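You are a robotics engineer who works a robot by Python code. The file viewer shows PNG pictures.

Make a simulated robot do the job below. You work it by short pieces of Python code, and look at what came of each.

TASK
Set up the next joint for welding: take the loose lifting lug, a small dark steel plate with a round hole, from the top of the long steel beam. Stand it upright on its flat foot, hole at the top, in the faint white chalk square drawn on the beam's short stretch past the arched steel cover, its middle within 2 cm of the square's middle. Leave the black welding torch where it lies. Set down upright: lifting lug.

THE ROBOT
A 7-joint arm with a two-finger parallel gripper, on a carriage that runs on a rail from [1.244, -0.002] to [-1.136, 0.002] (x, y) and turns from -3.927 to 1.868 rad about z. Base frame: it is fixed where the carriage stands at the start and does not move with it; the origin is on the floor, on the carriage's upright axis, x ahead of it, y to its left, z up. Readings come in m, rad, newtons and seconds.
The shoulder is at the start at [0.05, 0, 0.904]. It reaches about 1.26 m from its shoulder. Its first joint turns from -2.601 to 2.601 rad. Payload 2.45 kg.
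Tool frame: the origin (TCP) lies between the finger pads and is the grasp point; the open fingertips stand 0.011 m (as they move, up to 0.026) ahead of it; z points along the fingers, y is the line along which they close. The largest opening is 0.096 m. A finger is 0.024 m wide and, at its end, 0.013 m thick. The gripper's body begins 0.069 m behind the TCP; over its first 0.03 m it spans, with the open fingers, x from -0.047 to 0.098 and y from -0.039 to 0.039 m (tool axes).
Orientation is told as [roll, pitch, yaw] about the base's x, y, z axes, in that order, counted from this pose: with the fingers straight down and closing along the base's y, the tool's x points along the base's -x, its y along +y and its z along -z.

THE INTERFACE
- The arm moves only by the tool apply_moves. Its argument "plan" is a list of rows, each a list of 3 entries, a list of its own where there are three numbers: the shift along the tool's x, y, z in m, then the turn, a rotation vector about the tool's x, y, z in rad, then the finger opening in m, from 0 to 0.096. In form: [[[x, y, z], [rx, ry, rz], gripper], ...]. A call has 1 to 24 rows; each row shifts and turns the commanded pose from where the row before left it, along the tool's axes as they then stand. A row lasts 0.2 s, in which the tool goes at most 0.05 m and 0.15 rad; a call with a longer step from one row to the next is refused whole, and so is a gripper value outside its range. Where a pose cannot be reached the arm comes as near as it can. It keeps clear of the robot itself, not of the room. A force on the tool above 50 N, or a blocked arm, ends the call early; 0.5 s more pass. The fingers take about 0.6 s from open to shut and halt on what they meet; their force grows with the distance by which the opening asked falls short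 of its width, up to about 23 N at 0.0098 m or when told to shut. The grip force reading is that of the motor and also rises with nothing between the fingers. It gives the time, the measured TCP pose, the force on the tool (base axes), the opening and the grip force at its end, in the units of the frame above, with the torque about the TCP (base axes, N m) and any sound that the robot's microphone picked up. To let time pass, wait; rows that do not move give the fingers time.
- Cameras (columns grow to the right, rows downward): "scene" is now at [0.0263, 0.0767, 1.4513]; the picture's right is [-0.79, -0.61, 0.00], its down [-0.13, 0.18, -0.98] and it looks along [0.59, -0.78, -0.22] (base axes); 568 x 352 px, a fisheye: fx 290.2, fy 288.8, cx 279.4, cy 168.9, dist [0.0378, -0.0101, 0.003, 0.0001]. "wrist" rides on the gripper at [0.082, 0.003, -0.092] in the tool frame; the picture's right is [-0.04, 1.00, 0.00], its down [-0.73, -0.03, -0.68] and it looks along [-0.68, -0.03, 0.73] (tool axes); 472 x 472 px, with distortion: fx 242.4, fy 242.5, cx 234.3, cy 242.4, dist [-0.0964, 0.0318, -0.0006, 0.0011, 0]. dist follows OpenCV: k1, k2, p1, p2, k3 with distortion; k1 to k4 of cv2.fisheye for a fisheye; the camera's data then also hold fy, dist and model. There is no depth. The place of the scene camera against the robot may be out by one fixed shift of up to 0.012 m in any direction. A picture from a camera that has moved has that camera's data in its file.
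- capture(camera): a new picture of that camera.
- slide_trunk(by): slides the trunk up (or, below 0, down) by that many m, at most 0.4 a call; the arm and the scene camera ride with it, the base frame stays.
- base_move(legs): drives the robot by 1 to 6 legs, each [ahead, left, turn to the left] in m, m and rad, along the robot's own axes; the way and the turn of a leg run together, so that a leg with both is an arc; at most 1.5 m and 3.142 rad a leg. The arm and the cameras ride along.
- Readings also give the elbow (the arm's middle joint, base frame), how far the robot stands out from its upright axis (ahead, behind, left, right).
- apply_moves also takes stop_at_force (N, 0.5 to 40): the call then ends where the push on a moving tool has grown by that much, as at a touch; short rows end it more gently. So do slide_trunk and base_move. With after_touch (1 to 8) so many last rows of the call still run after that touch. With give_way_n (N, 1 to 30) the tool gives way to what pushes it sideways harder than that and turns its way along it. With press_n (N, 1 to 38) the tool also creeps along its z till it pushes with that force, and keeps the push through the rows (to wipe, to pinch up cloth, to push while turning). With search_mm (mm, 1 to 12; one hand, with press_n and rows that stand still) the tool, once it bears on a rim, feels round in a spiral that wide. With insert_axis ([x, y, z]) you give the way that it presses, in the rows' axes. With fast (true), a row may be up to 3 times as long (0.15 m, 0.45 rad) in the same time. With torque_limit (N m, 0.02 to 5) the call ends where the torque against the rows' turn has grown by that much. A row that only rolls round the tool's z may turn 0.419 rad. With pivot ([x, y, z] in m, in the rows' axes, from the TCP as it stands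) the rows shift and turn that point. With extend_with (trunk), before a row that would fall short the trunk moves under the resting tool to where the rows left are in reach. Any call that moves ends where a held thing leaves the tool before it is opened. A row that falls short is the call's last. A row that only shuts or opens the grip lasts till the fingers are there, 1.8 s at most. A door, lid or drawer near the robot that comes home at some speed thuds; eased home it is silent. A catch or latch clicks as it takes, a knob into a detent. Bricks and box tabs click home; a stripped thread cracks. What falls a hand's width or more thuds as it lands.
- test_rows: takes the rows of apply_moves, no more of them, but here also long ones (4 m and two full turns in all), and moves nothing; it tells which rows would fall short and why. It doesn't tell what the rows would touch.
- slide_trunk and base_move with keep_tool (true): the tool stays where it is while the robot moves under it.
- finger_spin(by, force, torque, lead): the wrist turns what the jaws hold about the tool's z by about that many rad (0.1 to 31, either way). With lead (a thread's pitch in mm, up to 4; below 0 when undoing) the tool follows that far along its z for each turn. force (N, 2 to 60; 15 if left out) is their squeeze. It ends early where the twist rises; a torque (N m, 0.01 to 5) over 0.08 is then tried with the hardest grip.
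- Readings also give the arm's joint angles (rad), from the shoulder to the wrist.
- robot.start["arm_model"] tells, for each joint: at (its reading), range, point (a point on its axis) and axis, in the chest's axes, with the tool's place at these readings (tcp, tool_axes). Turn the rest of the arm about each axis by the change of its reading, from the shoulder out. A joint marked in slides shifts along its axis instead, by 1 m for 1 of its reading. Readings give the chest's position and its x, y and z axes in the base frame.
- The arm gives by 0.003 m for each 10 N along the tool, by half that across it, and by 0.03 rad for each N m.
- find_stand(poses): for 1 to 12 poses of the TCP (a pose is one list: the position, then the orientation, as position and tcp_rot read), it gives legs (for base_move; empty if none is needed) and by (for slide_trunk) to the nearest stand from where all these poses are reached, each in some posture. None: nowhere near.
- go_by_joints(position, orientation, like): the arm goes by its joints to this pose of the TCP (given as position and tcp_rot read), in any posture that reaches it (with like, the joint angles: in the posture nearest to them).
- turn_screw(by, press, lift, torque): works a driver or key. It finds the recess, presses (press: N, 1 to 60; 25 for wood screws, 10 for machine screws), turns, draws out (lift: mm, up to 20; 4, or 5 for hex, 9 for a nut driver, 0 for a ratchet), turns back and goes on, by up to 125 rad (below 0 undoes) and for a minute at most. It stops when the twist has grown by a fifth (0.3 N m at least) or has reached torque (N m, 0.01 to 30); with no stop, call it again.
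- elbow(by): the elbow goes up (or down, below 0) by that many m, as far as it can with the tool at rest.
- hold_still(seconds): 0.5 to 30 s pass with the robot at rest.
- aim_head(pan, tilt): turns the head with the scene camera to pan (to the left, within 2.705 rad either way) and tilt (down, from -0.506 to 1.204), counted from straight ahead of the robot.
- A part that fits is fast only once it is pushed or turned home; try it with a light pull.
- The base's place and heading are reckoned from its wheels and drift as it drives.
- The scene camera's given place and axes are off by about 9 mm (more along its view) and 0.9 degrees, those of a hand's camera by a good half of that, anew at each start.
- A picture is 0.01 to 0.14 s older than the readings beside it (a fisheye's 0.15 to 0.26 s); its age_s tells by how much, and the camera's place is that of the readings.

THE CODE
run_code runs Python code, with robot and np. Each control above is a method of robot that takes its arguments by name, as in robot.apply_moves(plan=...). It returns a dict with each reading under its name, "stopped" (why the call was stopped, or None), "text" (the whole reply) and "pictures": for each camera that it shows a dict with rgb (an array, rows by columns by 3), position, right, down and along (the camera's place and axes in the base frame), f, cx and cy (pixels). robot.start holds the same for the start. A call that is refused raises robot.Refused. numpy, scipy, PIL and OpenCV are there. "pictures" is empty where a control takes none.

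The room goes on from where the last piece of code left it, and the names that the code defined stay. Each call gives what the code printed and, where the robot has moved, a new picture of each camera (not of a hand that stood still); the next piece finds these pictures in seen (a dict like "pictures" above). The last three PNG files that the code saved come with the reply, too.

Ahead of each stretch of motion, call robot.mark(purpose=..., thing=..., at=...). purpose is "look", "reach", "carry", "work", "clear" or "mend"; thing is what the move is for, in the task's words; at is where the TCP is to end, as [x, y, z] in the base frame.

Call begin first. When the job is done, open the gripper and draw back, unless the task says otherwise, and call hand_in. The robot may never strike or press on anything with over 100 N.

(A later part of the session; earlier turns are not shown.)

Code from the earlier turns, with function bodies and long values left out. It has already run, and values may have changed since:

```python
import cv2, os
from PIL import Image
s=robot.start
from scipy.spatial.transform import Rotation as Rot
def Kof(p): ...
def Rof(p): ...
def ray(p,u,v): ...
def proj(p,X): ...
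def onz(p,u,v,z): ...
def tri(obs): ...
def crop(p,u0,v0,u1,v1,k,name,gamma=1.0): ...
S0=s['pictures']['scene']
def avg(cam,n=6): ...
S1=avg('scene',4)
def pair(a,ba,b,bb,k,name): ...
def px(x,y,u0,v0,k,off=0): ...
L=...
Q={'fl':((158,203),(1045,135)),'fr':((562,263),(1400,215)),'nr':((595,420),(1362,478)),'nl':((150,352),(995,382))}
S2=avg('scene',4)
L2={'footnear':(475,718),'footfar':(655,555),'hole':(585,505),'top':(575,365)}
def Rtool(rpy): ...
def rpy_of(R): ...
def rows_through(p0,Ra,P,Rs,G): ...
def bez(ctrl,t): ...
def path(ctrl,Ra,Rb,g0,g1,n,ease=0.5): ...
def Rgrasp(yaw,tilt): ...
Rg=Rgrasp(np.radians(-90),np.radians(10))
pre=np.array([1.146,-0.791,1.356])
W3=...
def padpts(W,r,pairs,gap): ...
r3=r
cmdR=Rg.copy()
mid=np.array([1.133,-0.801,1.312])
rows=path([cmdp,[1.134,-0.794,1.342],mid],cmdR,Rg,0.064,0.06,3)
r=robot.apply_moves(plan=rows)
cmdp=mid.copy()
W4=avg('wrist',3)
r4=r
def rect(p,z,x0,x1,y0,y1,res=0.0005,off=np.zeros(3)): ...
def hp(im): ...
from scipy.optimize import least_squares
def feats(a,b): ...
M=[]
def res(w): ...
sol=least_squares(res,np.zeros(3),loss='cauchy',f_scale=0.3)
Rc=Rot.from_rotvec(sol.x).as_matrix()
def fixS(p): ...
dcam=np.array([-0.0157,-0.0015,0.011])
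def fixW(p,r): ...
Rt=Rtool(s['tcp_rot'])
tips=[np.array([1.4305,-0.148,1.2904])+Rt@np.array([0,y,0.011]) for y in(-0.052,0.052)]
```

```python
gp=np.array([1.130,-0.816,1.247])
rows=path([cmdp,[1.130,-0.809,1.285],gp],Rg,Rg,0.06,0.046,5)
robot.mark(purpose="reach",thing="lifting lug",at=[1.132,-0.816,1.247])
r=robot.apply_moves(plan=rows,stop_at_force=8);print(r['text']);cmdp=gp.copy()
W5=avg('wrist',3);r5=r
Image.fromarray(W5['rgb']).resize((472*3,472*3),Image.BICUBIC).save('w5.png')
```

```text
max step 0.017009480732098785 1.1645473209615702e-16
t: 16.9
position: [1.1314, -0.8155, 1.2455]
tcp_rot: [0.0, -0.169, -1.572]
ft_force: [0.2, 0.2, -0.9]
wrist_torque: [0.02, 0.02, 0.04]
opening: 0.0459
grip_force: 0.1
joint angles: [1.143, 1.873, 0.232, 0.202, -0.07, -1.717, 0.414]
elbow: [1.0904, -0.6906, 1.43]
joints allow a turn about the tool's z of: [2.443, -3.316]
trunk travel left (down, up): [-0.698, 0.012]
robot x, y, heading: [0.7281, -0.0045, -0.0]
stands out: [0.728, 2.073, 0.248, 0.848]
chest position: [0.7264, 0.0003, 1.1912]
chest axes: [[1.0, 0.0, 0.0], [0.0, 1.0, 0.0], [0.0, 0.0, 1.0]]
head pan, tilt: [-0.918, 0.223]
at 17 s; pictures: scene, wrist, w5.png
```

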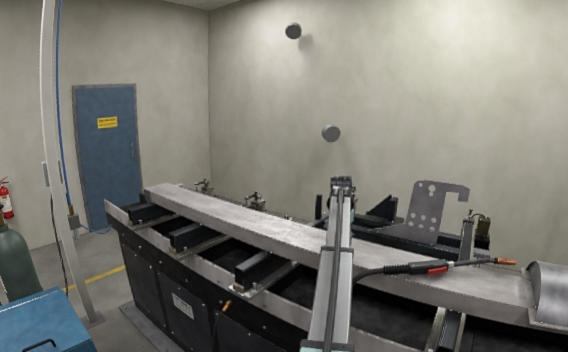

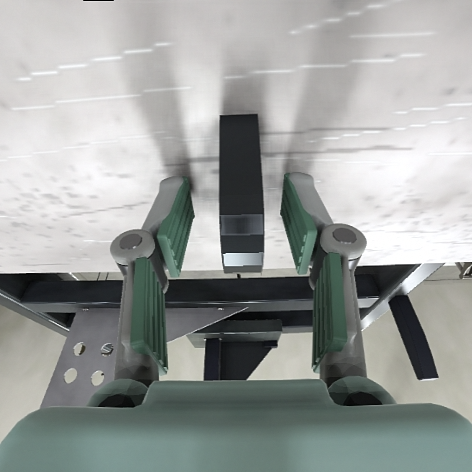

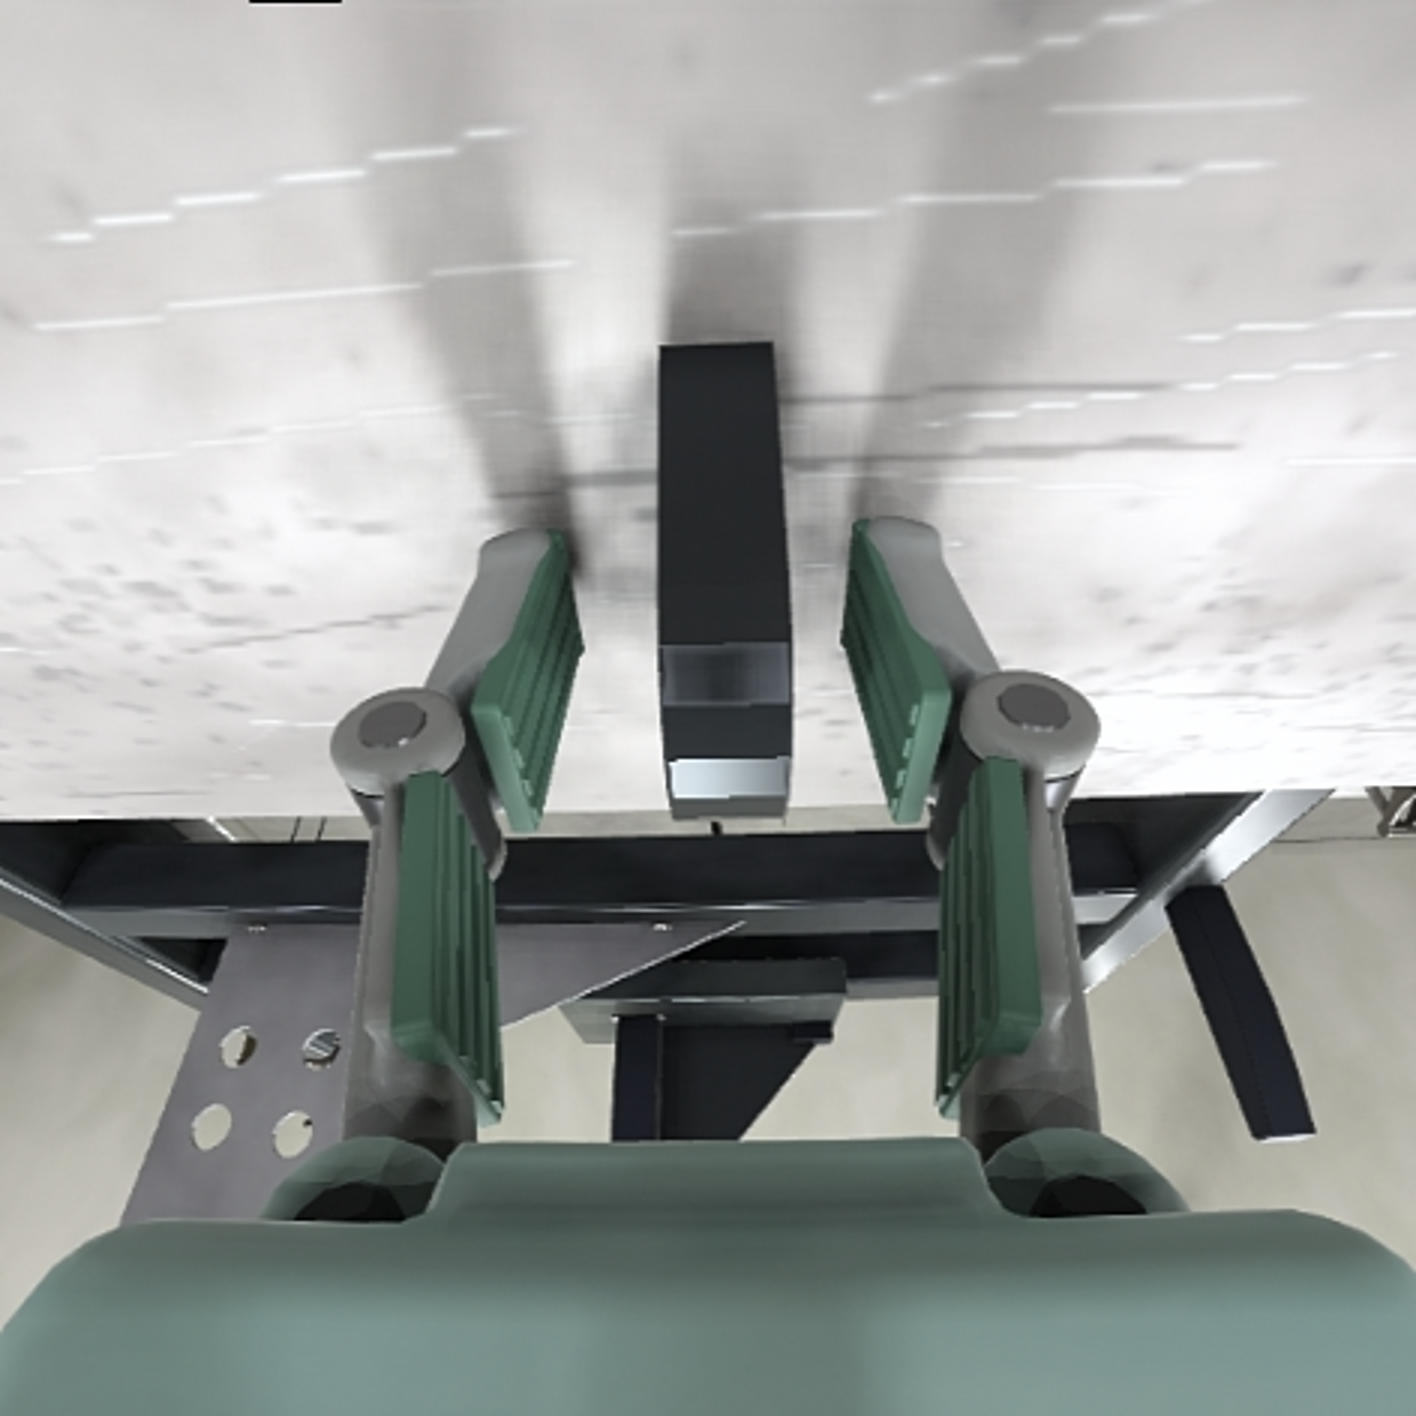

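```python
F3,F4,F5=fixW(W3,r3),fixW(W4,r4),fixW(W5,r5)
for nm,(a,b,c) in {'footL':((616,250),(652,280),(660,346)),'footR':((674.5,248),(724,277),(773,342)),'shL':((611.5,384),(650,453),(659,646)),'shR':((675.5,382),(728,450),(791,642)),'f4L':((619,477),(656,531),(667,761)),'f4R':((679,474),(731,528),(792,757)),'scr1':((287,239),(246,266),(36,327)),'scr2':((912,150),(1027,159),(1275,163))}.items():
    X,e=tri([(F3,*px(*a,0,0,3)),(F4,*px(*b,0,0,3)),(F5,*px(*c,0,0,3))]);print(nm,X,np.abs(e).max())
    X,e=tri([(F3,*px(*a,0,0,3)),(F5,*px(*c,0,0,3))]);print('   ',X)
for a,b in [((659,646),(791,642)),((663,705),(793,701)),((667,761),(792,757)),((671,799),(788,795)),((672,820),(785,817)),((660,346),(773,342))]:
    da=ray(F5,*px(*a,0,0,3));db=ray(F5,*px(*b,0,0,3));da/=np.hypot(da[1],da[2]);db/=np.hypot(db[1],db[2]);h=0.016/np.linalg.norm(db-da);print(F5['position']+(da+db)/2*h)
```

```text
footL [ 1.1248 -0.7805  1.2163] 1.7042393759076617
    [ 1.1245 -0.7803  1.2163]
footR [ 1.14   -0.7821  1.2126] 0.9319757983603836
    [ 1.1399 -0.7818  1.213 ]
shL [ 1.1246 -0.7962  1.2576] 1.9704663429547793
    [ 1.1244 -0.7959  1.2578]
shR [ 1.1397 -0.7972  1.2565] 1.301150402557937
    [ 1.1397 -0.797   1.2567]
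f4L [ 1.1236 -0.8188  1.2572] 4.975759697741552
    [ 1.1227 -0.8235  1.2545]
f4R [ 1.1399 -0.8183  1.2577] 4.860741406177851
    [ 1.14   -0.8224  1.2556]
scr1 [ 1.0411 -0.7711  1.2181] 0.8824006556946813
    [ 1.0405 -0.7711  1.2175]
scr2 [ 1.1995 -0.762   1.213 ] 0.5736156847176233
    [ 1.1994 -0.7619  1.213 ]
[ 1.1315 -0.7996  1.2543]
[ 1.1317 -0.8051  1.2591]
[ 1.1317 -0.8122  1.2625]
[ 1.1315 -0.8205  1.263 ]
[ 1.1313 -0.8253  1.2636]
[ 1.1317 -0.7826  1.2117]
at 17 s; pictures: none, as the robot has not moved
```

```python
g2=gp+np.array([0.0012,-0.001,0.0015])
rows=rows_through(cmdp,Rg,[g2,g2,g2],[Rg]*3,[0.028,0.0,0.0])
robot.mark(purpose="reach",thing="lifting lug",at=[1.1325,-0.817,1.247])
r=robot.apply_moves(plan=rows);print(r['text']);cmdp=g2.copy();r6=r
W6=robot.capture(camera='wrist')['pictures']['wrist']
if 0.011<r['opening']<0.019 and r['stopped'] is None:
    up=np.array([cmdp[0],-0.817,1.40])
    rows=path([cmdp,up],Rg,Rg,0,0,7,ease=0.9)
    t=robot.test_rows(plan=rows)['text'];print(t)
    if 'every row' in t:
        robot.mark(purpose="carry",thing="lifting lug",at=[1.1325,-0.817,1.40])
        r=robot.apply_moves(plan=rows);print(r['text']);cmdp=up.copy();r7=r
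        W7=avg('wrist',2)
        pair(W6,(140,60,340,360),W7,(140,60,340,360),4,'a.png')
```

```text
t: 17.9
position: [1.1319, -0.8159, 1.248]
tcp_rot: [-0.004, -0.173, -1.573]
ft_force: [0.7, -0.6, 0.3]
mean force: [0.47, 0.06, 0.51]
wrist_torque: [0.09, -0.02, 0.0]
opening: 0.0159
grip_force: 22.8
joint angles: [1.141, 1.874, 0.234, 0.204, -0.075, -1.719, 0.414]
elbow: [1.0918, -0.6938, 1.4297]
joints allow a turn about the tool's z of: [2.443, -3.316]
trunk travel left (down, up): [-0.698, 0.012]
robot x, y, heading: [0.7281, -0.0046, -0.0]
stands out: [0.728, 2.073, 0.248, 0.848]
chest position: [0.7264, 0.0002, 1.1912]
chest axes: [[1.0, 0.0, 0.0], [0.0, 1.0, 0.0], [0.0, 0.0, 1.0]]
head pan, tilt: [-0.918, 0.223]
max step 0.03250501505922943 1.1645473209615702e-16
every row is in reach
t: 19.8
position: [1.1313, -0.817, 1.3988]
tcp_rot: [-0.004, -0.173, -1.571]
ft_force: [0.6, -0.5, -2.4]
wrist_torque: [-0.02, -0.02, 0.01]
opening: 0.0159
grip_force: 22.3
joint angles: [1.143, 2.026, 0.26, 0.232, -0.079, -1.869, 0.4]
elbow: [1.0944, -0.6957, 1.5657]
joints allow a turn about the tool's z of: [2.618, -3.316]
trunk travel left (down, up): [-0.698, 0.012]
robot x, y, heading: [0.7281, -0.0045, -0.0]
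stands out: [0.728, 2.073, 0.248, 0.848]
chest position: [0.7265, 0.0, 1.1912]
chest axes: [[1.0, 0.0, -0.0001], [0.0, 1.0, 0.0002], [0.0001, -0.0002, 1.0]]
head pan, tilt: [-0.918, 0.223]
at 20 s; pictures: scene, wrist, a.png
```

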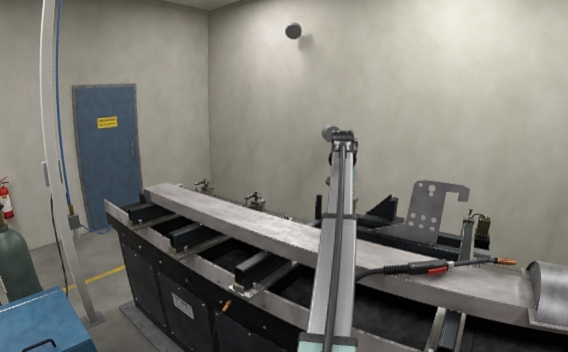

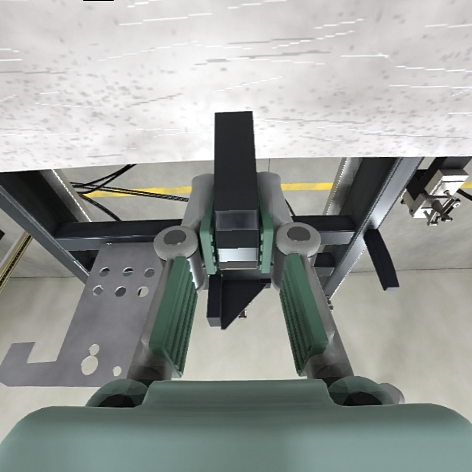

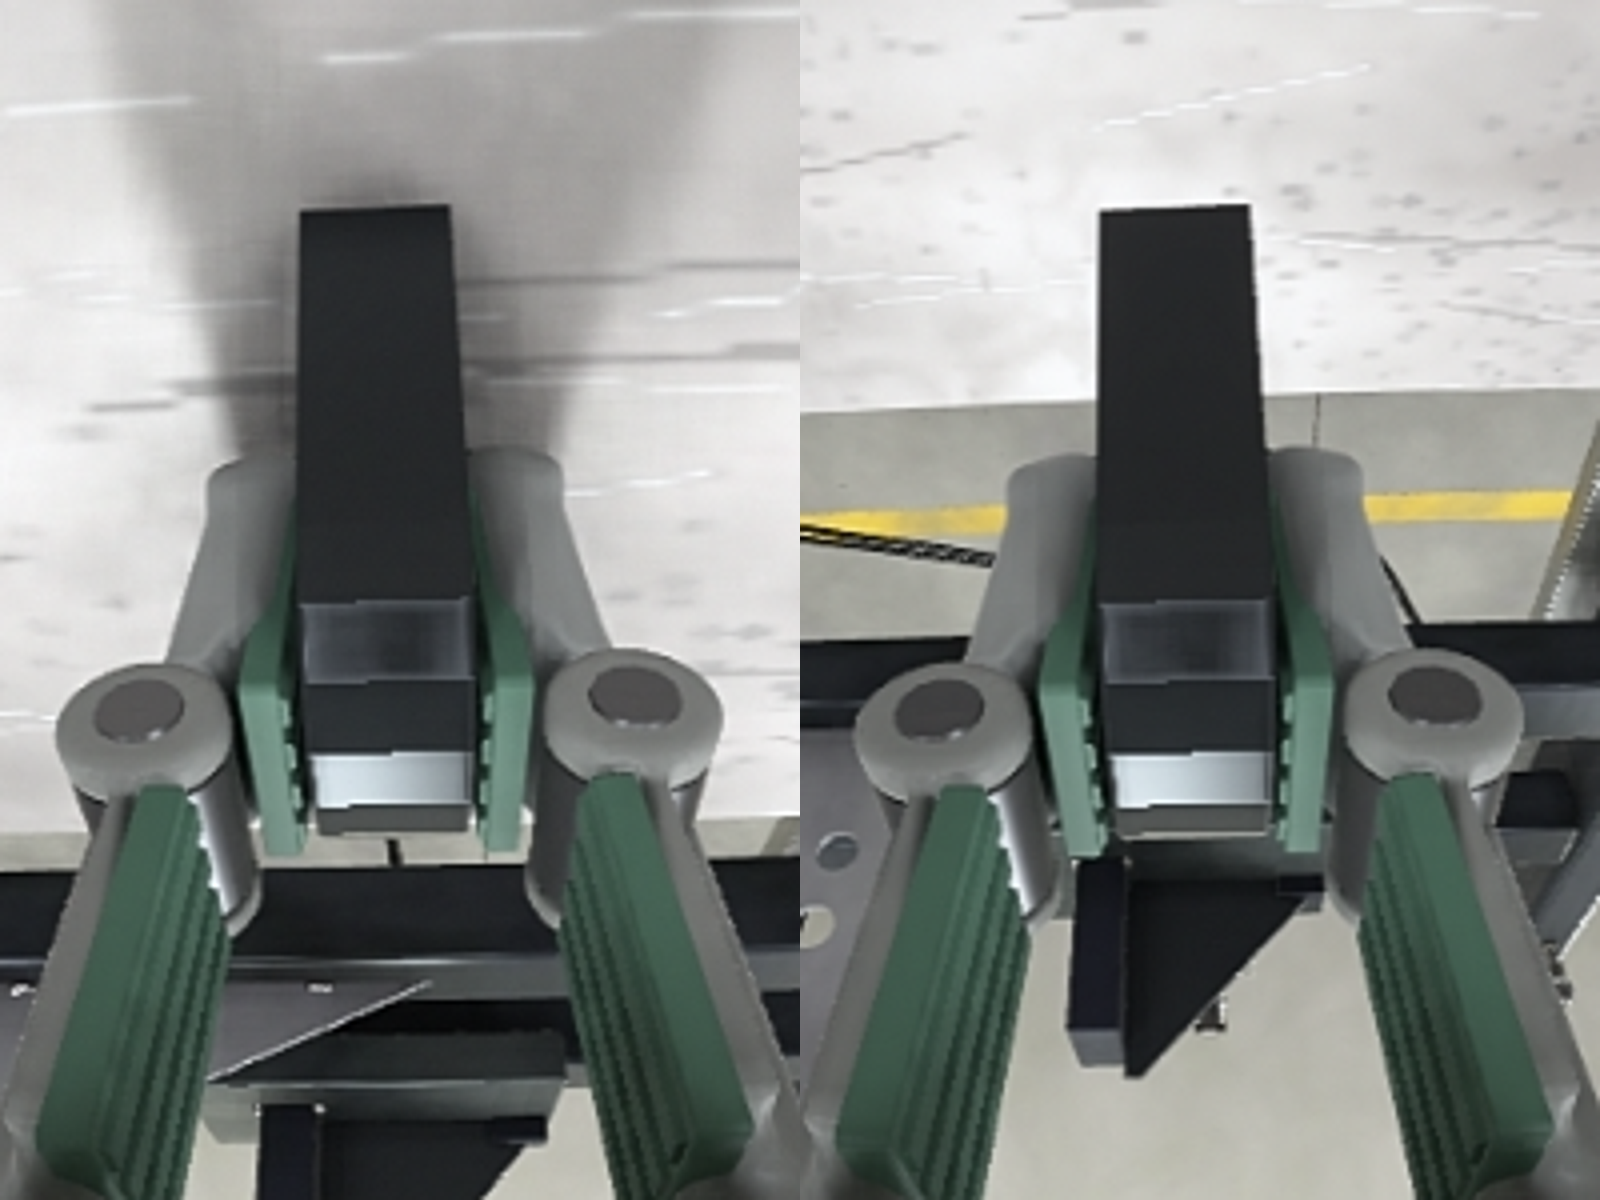

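```python
robot.mark(purpose="carry",thing="lifting lug",at=[0.405,-0.817,1.40])
r=robot.base_move(legs=[[-0.728,0,0]]);print(r['text']);r8=r
S8=avg('scene',4);W8=avg('wrist',2)
print(S8['position'],S1['position'])
pair(S1,(443,263,483,293),S8,(443,263,483,293),20,'b.png')
Image.fromarray(S8['rgb']).resize((568*3,352*3),Image.LANCZOS).save('s8.png')
```

```text
t: 24.1
position: [0.3626, -0.8243, 1.398]
tcp_rot: [-0.004, -0.173, -1.598]
ft_force: [0.3, 0.9, -2.8]
wrist_torque: [0.0, -0.04, -0.02]
opening: 0.0159
grip_force: 22.9
joint angles: [1.141, 2.026, 0.26, 0.232, -0.079, -1.869, 0.401]
elbow: [0.3322, -0.7042, 1.567]
trunk travel left (down, up): [-0.698, 0.012]
robot x, y, heading: [-0.0214, 0.0045, -0.027]
stands out: [1.478, 1.327, 0.248, 0.848]
chest position: [-0.0217, 0.0004, 1.1921]
chest axes: [[0.9997, -0.0257, -0.0001], [0.0257, 0.9997, 0.0001], [0.0001, -0.0001, 1.0]]
head pan, tilt: [-0.918, 0.223]
[0.0069 0.0763 1.7399] [0.0263 0.0767 1.7401]
at 24 s; pictures: scene, wrist, b.png, s8.png
```

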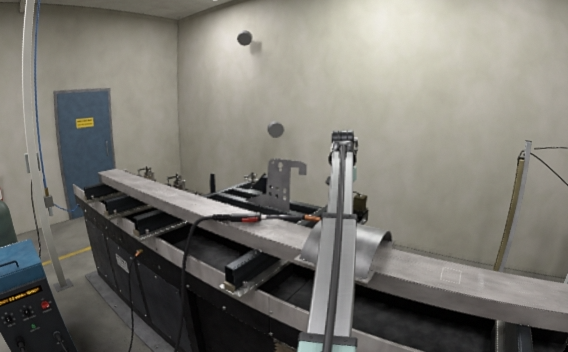

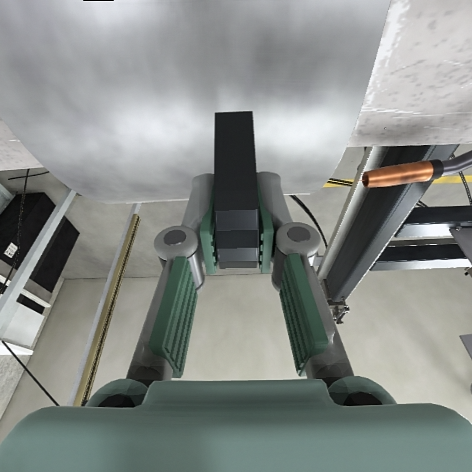

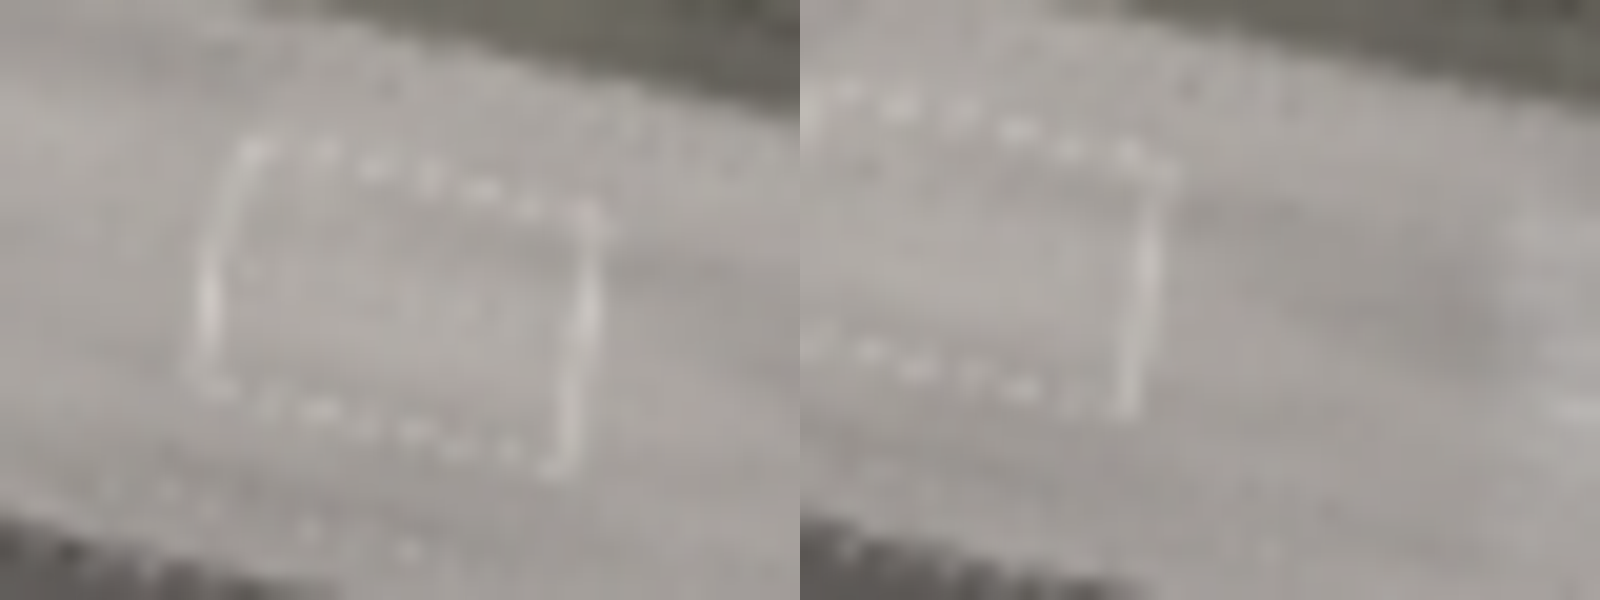

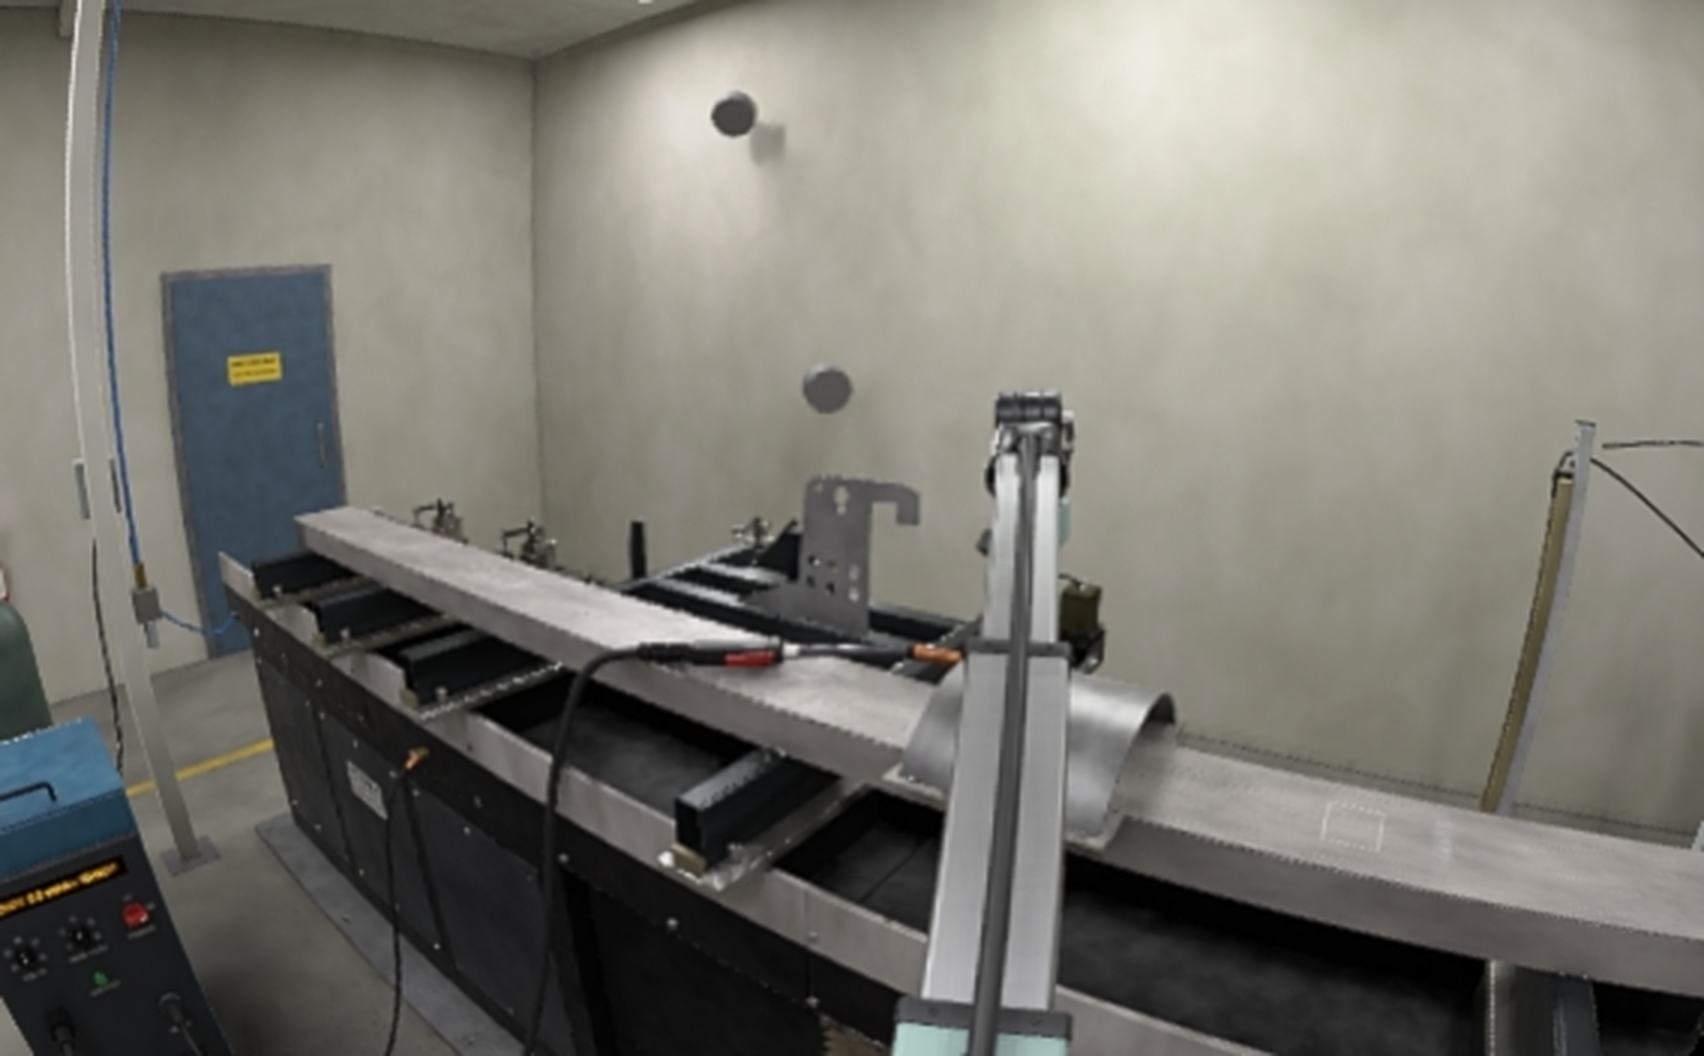

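```python
print([onz(fixS(S8),*px(*p,443,263,20,800),1.225) for p in [(1162,168),(1125,420)]],[onz(fixS(S1),*px(*p,443,263,20,0),1.225) for p in [(600,215),(562,478)]])
cmdR=Rot.from_euler('z',-0.027).as_matrix()@Rg
cmdp=np.array([0.3626,-0.8243,1.399])
hov=np.array([-0.036,-0.820,1.305])
ctrl=[cmdp,[0.08,-0.822,1.41],[-0.036,-0.82,1.42],hov]
print(np.array([bez(ctrl,t) for t in np.linspace(0,1,9)]))
rows=path(ctrl,cmdR,Rg,0,0,15,ease=0.7)
t=robot.test_rows(plan=rows)['text'];print(t)
if 'every row' in t:
    robot.mark(purpose="carry",thing="lifting lug",at=hov.tolist())
    r=robot.apply_moves(plan=rows);print(r['text']);cmdp=hov.copy();r9=r
    W9=avg('wrist',4)
    Image.fromarray(W9['rgb']).resize((472*3,472*3),Image.BICUBIC).save('w9.png')
```

```text
[array([-0.0695, -0.8624,  1.225 ]), array([-0.0687, -0.7794,  1.225 ])] [array([-0.0687, -0.8663,  1.225 ]), array([-0.0671, -0.7802,  1.225 ])]
[[ 0.3626 -0.8243  1.399 ]
 [ 0.2643 -0.8235  1.4028]
 [ 0.1811 -0.8227  1.4051]
 [ 0.1123 -0.8219  1.4044]
 [ 0.0573 -0.8213  1.3992]
 [ 0.0156 -0.8208  1.3882]
 [-0.0135 -0.8203  1.3697]
 [-0.0305 -0.8201  1.3425]
 [-0.036  -0.82    1.305 ]]
max step 0.0423033183821631 0.002515587955758741
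every row is in reach
t: 27.7
position: [-0.0355, -0.8201, 1.3062]
tcp_rot: [-0.006, -0.17, -1.569]
ft_force: [0.1, 0.1, -2.4]
wrist_torque: [0.01, -0.03, 0.02]
opening: 0.0159
grip_force: 22.9
joint angles: [1.625, 1.965, 0.208, 0.183, 0.009, -1.796, -0.079]
elbow: [-0.0258, -0.6897, 1.485]
joints allow a turn about the tool's z of: [2.967, -2.793]
trunk travel left (down, up): [-0.698, 0.012]
robot x, y, heading: [-0.0217, 0.0045, -0.027]
stands out: [1.478, 1.327, 0.248, 0.855]
chest position: [-0.0221, 0.0004, 1.1921]
chest axes: [[0.9997, -0.0257, 0.0], [0.0257, 0.9997, 0.0001], [0.0, -0.0001, 1.0]]
head pan, tilt: [-0.918, 0.223]
at 28 s; pictures: scene, wrist, w9.png
```

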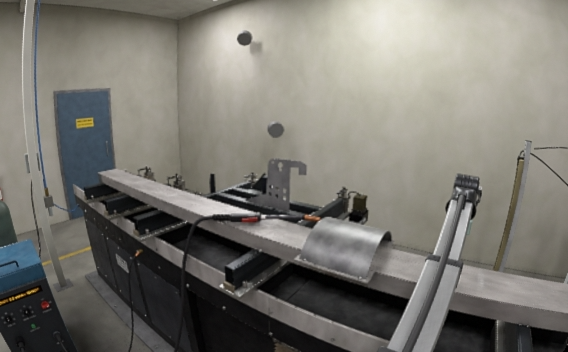

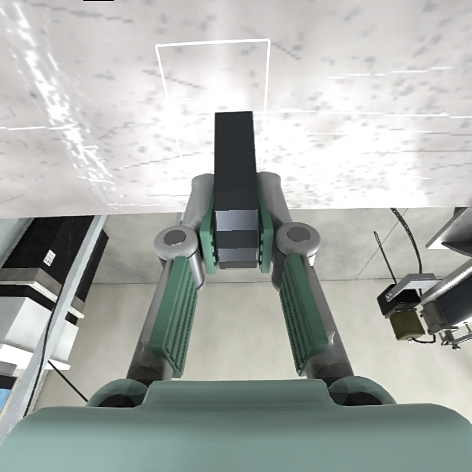

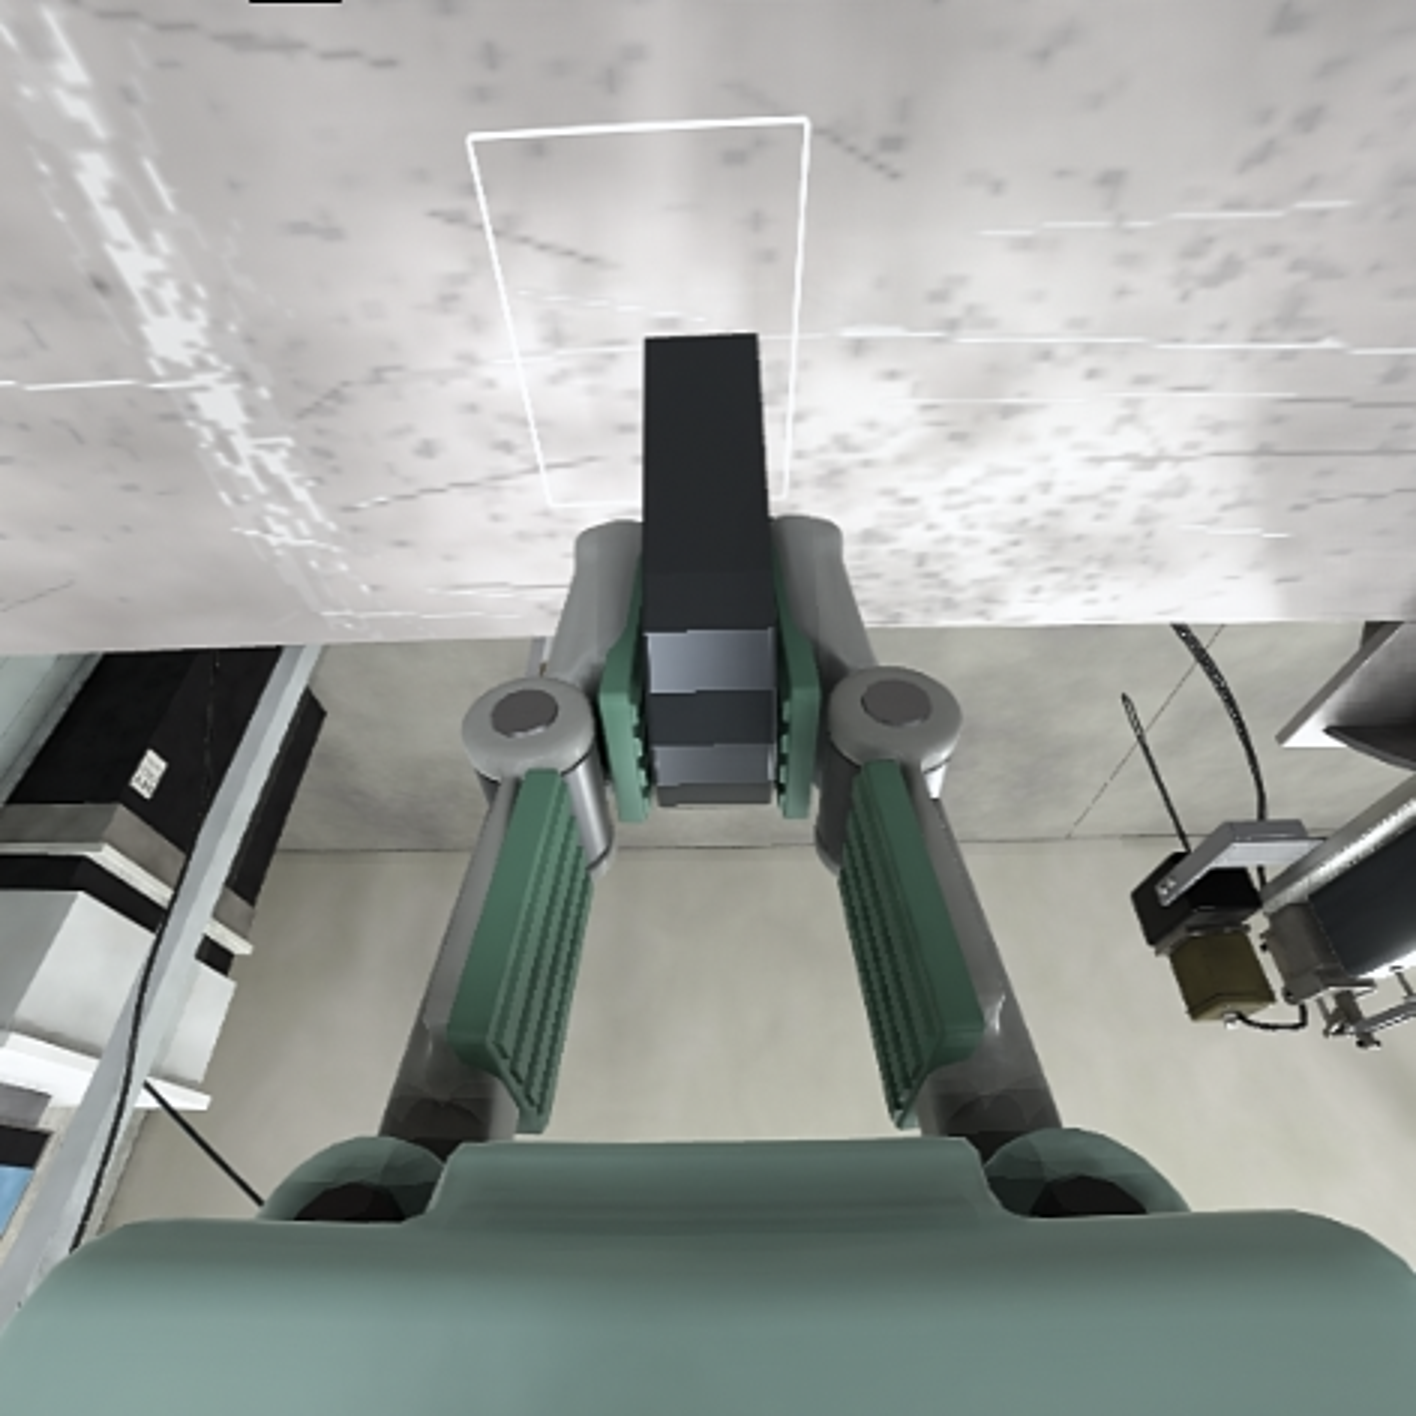

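```python
F9=fixW(W9,r9)
cs=[(470,138),(807,120),(785,498),(551,504)]
for z in (1.208,1.213,1.218):
    C=np.array([onz(F9,*px(*c,0,0,3),z) for c in cs]);print(z,C.mean(0),C[:,:2].tolist())
    print('  far edge',[onz(F9,*px(*c,0,0,3),z)[:2] for c in [(0,655),(450,638),(1000,623),(1400,620)]])
print('far edge at pick',[onz(F3,*px(*p,0,0,3),1.213)[:2] for p in [(0,630),(700,596),(1400,584)]])
for a,b in [((645,338),(757,334)),((645,633),(775,628))]:
    da=ray(F9,*px(*a,0,0,3));db=ray(F9,*px(*b,0,0,3));da/=np.hypot(da[1],da[2]);db/=np.hypot(db[1],db[2]);h=0.016/np.linalg.norm(db-da);print(F9['position']+(da+db)/2*h, F9['position']+(da+db)/2*h-r9['position'])
# foot length from the scene views
print([onz(fixS(S2),*px(*p,314,215,20),1.2300) for p in [(475,718),(655,555)]])
```

```text
1.208 [-0.0486 -0.8158  1.208 ] [[-0.08031773195624103, -0.7738037376378721], [-0.016459534222306733, -0.7740165703967125], [-0.016976962455560397, -0.8581665178456254], [-0.0808163609065839, -0.8572666930568397]]
  far edge [array([-0.2926, -0.9064]), array([-0.1249, -0.9071]), array([ 0.0552, -0.9075]), array([ 0.1938, -0.9096])]
1.213 [-0.0482 -0.8136  1.213 ] [[-0.07896234776221246, -0.772825602119993], [-0.01699878447533318, -0.7730321202584607], [-0.017500860923077864, -0.8546853892101374], [-0.0794461826905011, -0.8538122616834363]]
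  far edge [array([-0.285 , -0.9015]), array([-0.1222, -0.9022]), array([ 0.0525, -0.9026]), array([ 0.1871, -0.9046])]
1.218 [-0.0478 -0.8114  1.218 ] [[-0.07760696356818395, -0.7718474666021138], [-0.017538034728359596, -0.7720476701202091], [-0.018024759390595307, -0.8512042605746495], [-0.07807600447441837, -0.8503578303100329]]
  far edge [array([-0.2773, -0.8966]), array([-0.1196, -0.8973]), array([ 0.0499, -0.8976]), array([ 0.1803, -0.8995])]
far edge at pick [array([ 0.8395, -0.9043]), array([ 1.1411, -0.9052]), array([ 1.4269, -0.9091])]
[-0.0367 -0.7867  1.2705] [-0.0012  0.0334 -0.0357]
[-0.0363 -0.8042  1.3125] [-0.0008  0.0159  0.0063]
[array([ 1.1338, -0.7774,  1.23  ]), array([ 1.1338, -0.8546,  1.23  ])]
at 28 s; pictures: none, as the robot has not moved
```

```python
tx,ty=-0.0477,-0.809
P=[bez([cmdp,[tx,ty,1.29],[tx,ty,1.256]],t) for t in (0.25,0.5,0.75,1)]+[np.array([tx,ty,z]) for z in np.arange(1.254,1.2385,-0.0015)]
rows=rows_through(cmdp,Rg,P,[Rg]*len(P),[0]*len(P))
robot.mark(purpose="carry",thing="lifting lug",at=[tx,ty,1.247])
r=robot.apply_moves(plan=rows,stop_at_force=4);print(r['text']);r10=r
W10=avg('wrist',3)
Image.fromarray(W10['rgb']).resize((472*3,472*3),Image.BICUBIC).save('w10.png')
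```

```text
t: 31.9
position: [-0.0481, -0.8103, 1.2473]
tcp_rot: [-0.005, -0.17, -1.572]
ft_force: [-1.0, -0.5, -2.3]
wrist_torque: [-0.04, 0.01, -0.02]
opening: 0.0159
grip_force: 23.1
joint angles: [1.642, 1.904, 0.192, 0.169, 0.012, -1.735, -0.094]
elbow: [-0.0372, -0.6795, 1.4291]
joints allow a turn about the tool's z of: [2.967, -2.793]
trunk travel left (down, up): [-0.698, 0.012]
robot x, y, heading: [-0.0217, 0.0045, -0.027]
stands out: [1.478, 1.327, 0.248, 0.844]
chest position: [-0.0221, 0.0003, 1.192]
chest axes: [[0.9997, -0.0257, 0.0], [0.0257, 0.9997, 0.0002], [0.0, -0.0002, 1.0]]
head pan, tilt: [-0.918, 0.223]
stopped in row 12: the force on the tool changed by as much as was asked; the commanded pose now lies on the row's line, as far along as the tool got
at 32 s; pictures: scene, wrist, w10.png
```

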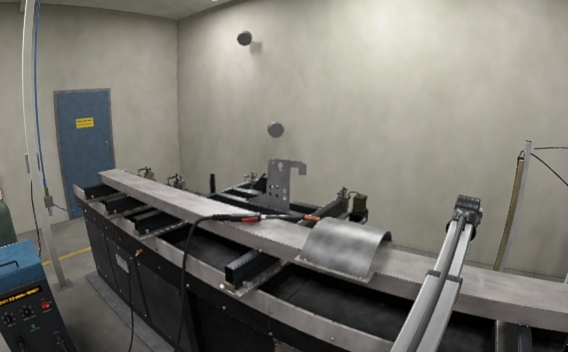

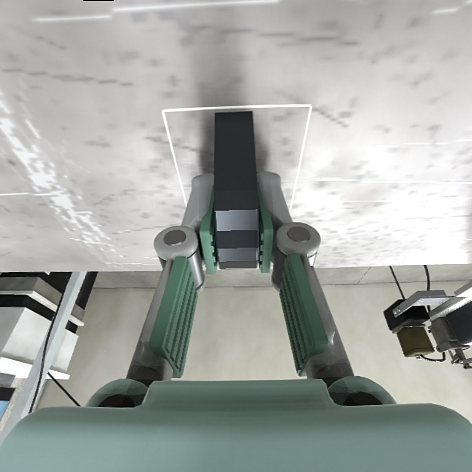

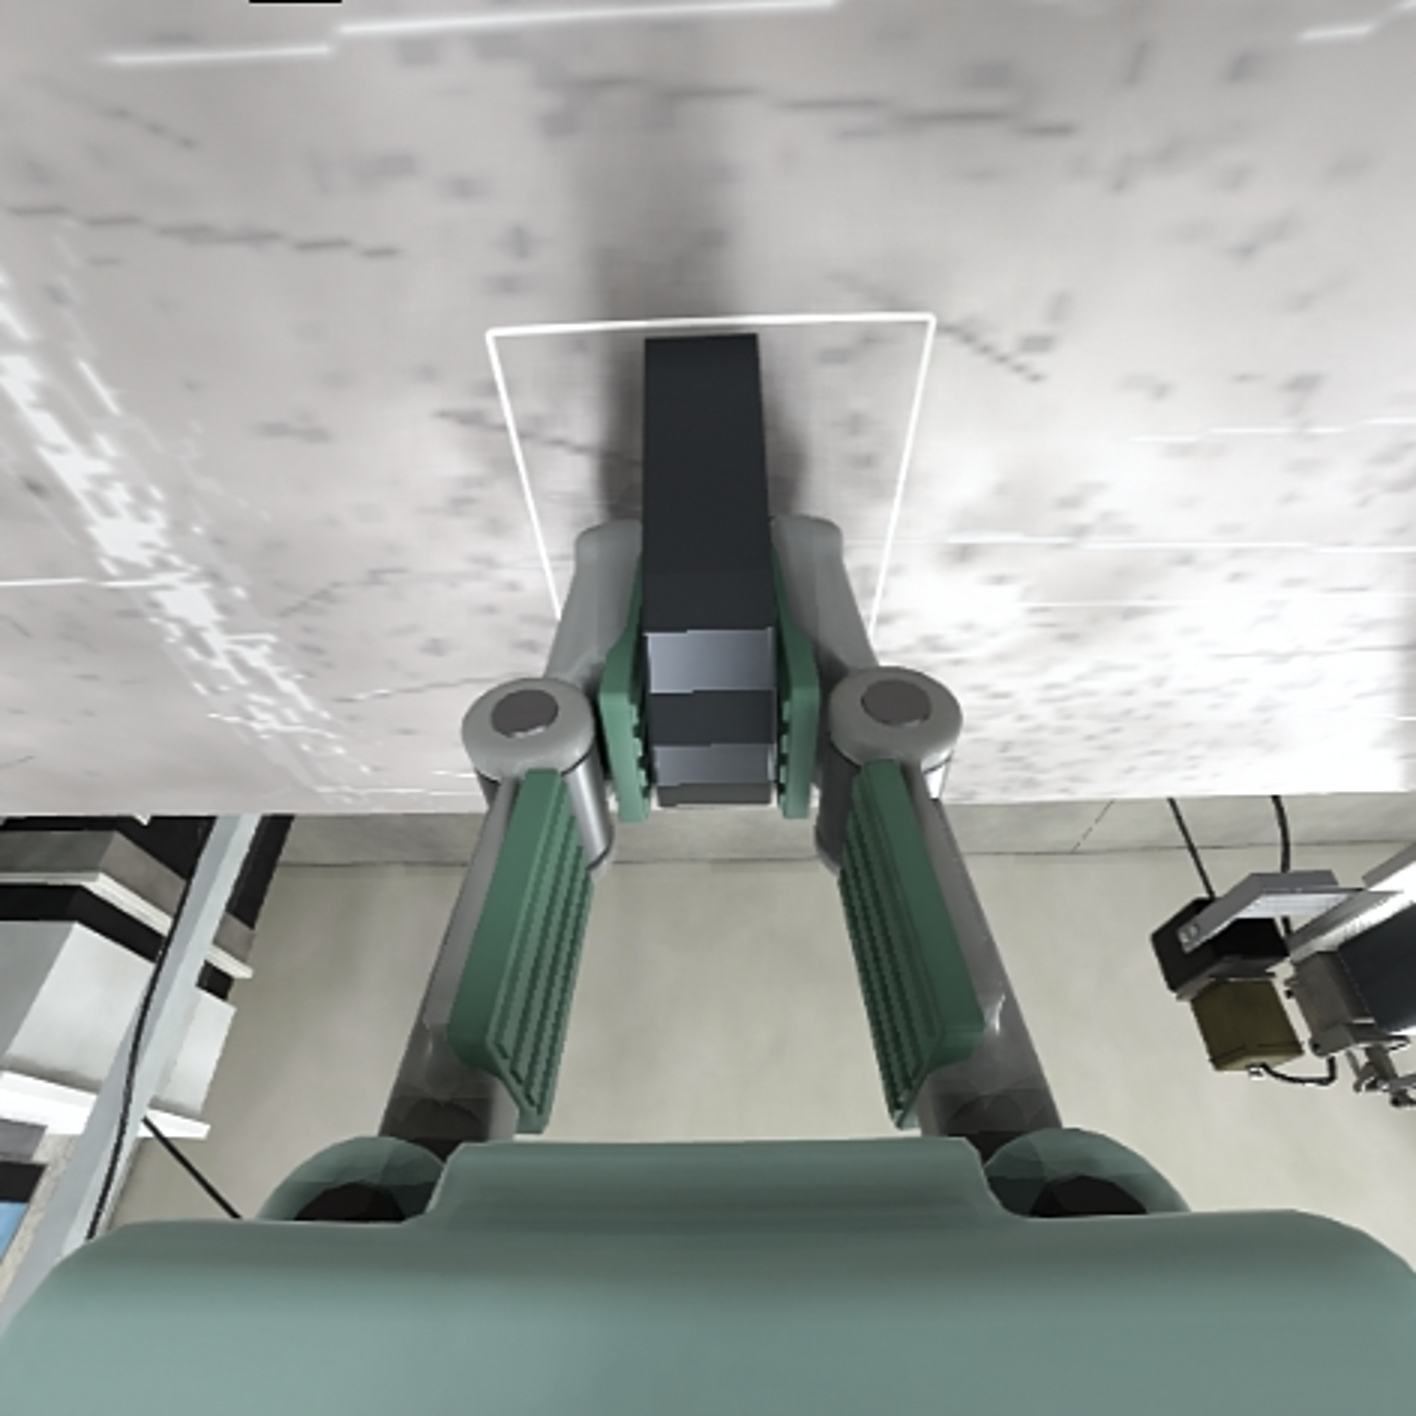

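```python
dn=lambda d:[list(map(float,Rg.T@np.array([0,0,-d]))),[0,0,0],0.0]
Z=[[0,0,0],[0,0,0],0.0]
r=robot.apply_moves(plan=[dn(0.001),Z,Z]);print(r['text'])
fz=r.get('mean force',r['ft_force'])[2]
if fz>-0.8:
    robot.mark(purpose="clear",thing="lifting lug",at=r['position'])
    r=robot.apply_moves(plan=[[[0,0,0],[0,0,0],g] for g in (0.022,0.034,0.056)]);print(r['text']);r11=r
    W11=avg('wrist',2)
    Image.fromarray(W11['rgb']).resize((472*3,472*3),Image.BICUBIC).save('w11.png')
```

```text
t: 32.6
position: [-0.0482, -0.8103, 1.2473]
tcp_rot: [-0.003, -0.17, -1.572]
ft_force: [0.5, -0.1, 0.6]
mean force: [0.27, -0.07, 0.02]
wrist_torque: [-0.03, -0.03, 0.02]
opening: 0.0159
grip_force: 23.1
joint angles: [1.642, 1.904, 0.192, 0.169, 0.012, -1.733, -0.094]
elbow: [-0.0372, -0.6795, 1.4291]
joints allow a turn about the tool's z of: [2.967, -2.793]
trunk travel left (down, up): [-0.698, 0.012]
robot x, y, heading: [-0.0217, 0.0045, -0.027]
stands out: [1.478, 1.327, 0.248, 0.844]
chest position: [-0.0221, 0.0005, 1.1921]
chest axes: [[0.9997, -0.0257, 0.0], [0.0257, 0.9997, 0.0], [0.0, 0.0, 1.0]]
head pan, tilt: [-0.918, 0.223]
t: 34.2
position: [-0.0466, -0.8099, 1.2469]
tcp_rot: [-0.003, -0.17, -1.572]
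ft_force: [-0.5, 0.6, 0.9]
mean force: [0.03, -0.08, 0.14]
wrist_torque: [-0.03, -0.01, 0.0]
opening: 0.056
grip_force: 0.1
joint angles: [1.642, 1.902, 0.192, 0.168, 0.012, -1.733, -0.094]
elbow: [-0.0384, -0.6795, 1.4284]
joints allow a turn about the tool's z of: [2.967, -2.793]
trunk travel left (down, up): [-0.698, 0.012]
robot x, y, heading: [-0.0217, 0.0045, -0.027]
stands out: [1.478, 1.327, 0.248, 0.844]
chest position: [-0.0221, 0.0005, 1.1921]
chest axes: [[0.9997, -0.0257, 0.0], [0.0257, 0.9997, 0.0], [0.0, 0.0, 1.0]]
head pan, tilt: [-0.918, 0.223]
at 34 s; pictures: scene, wrist, w11.png
```

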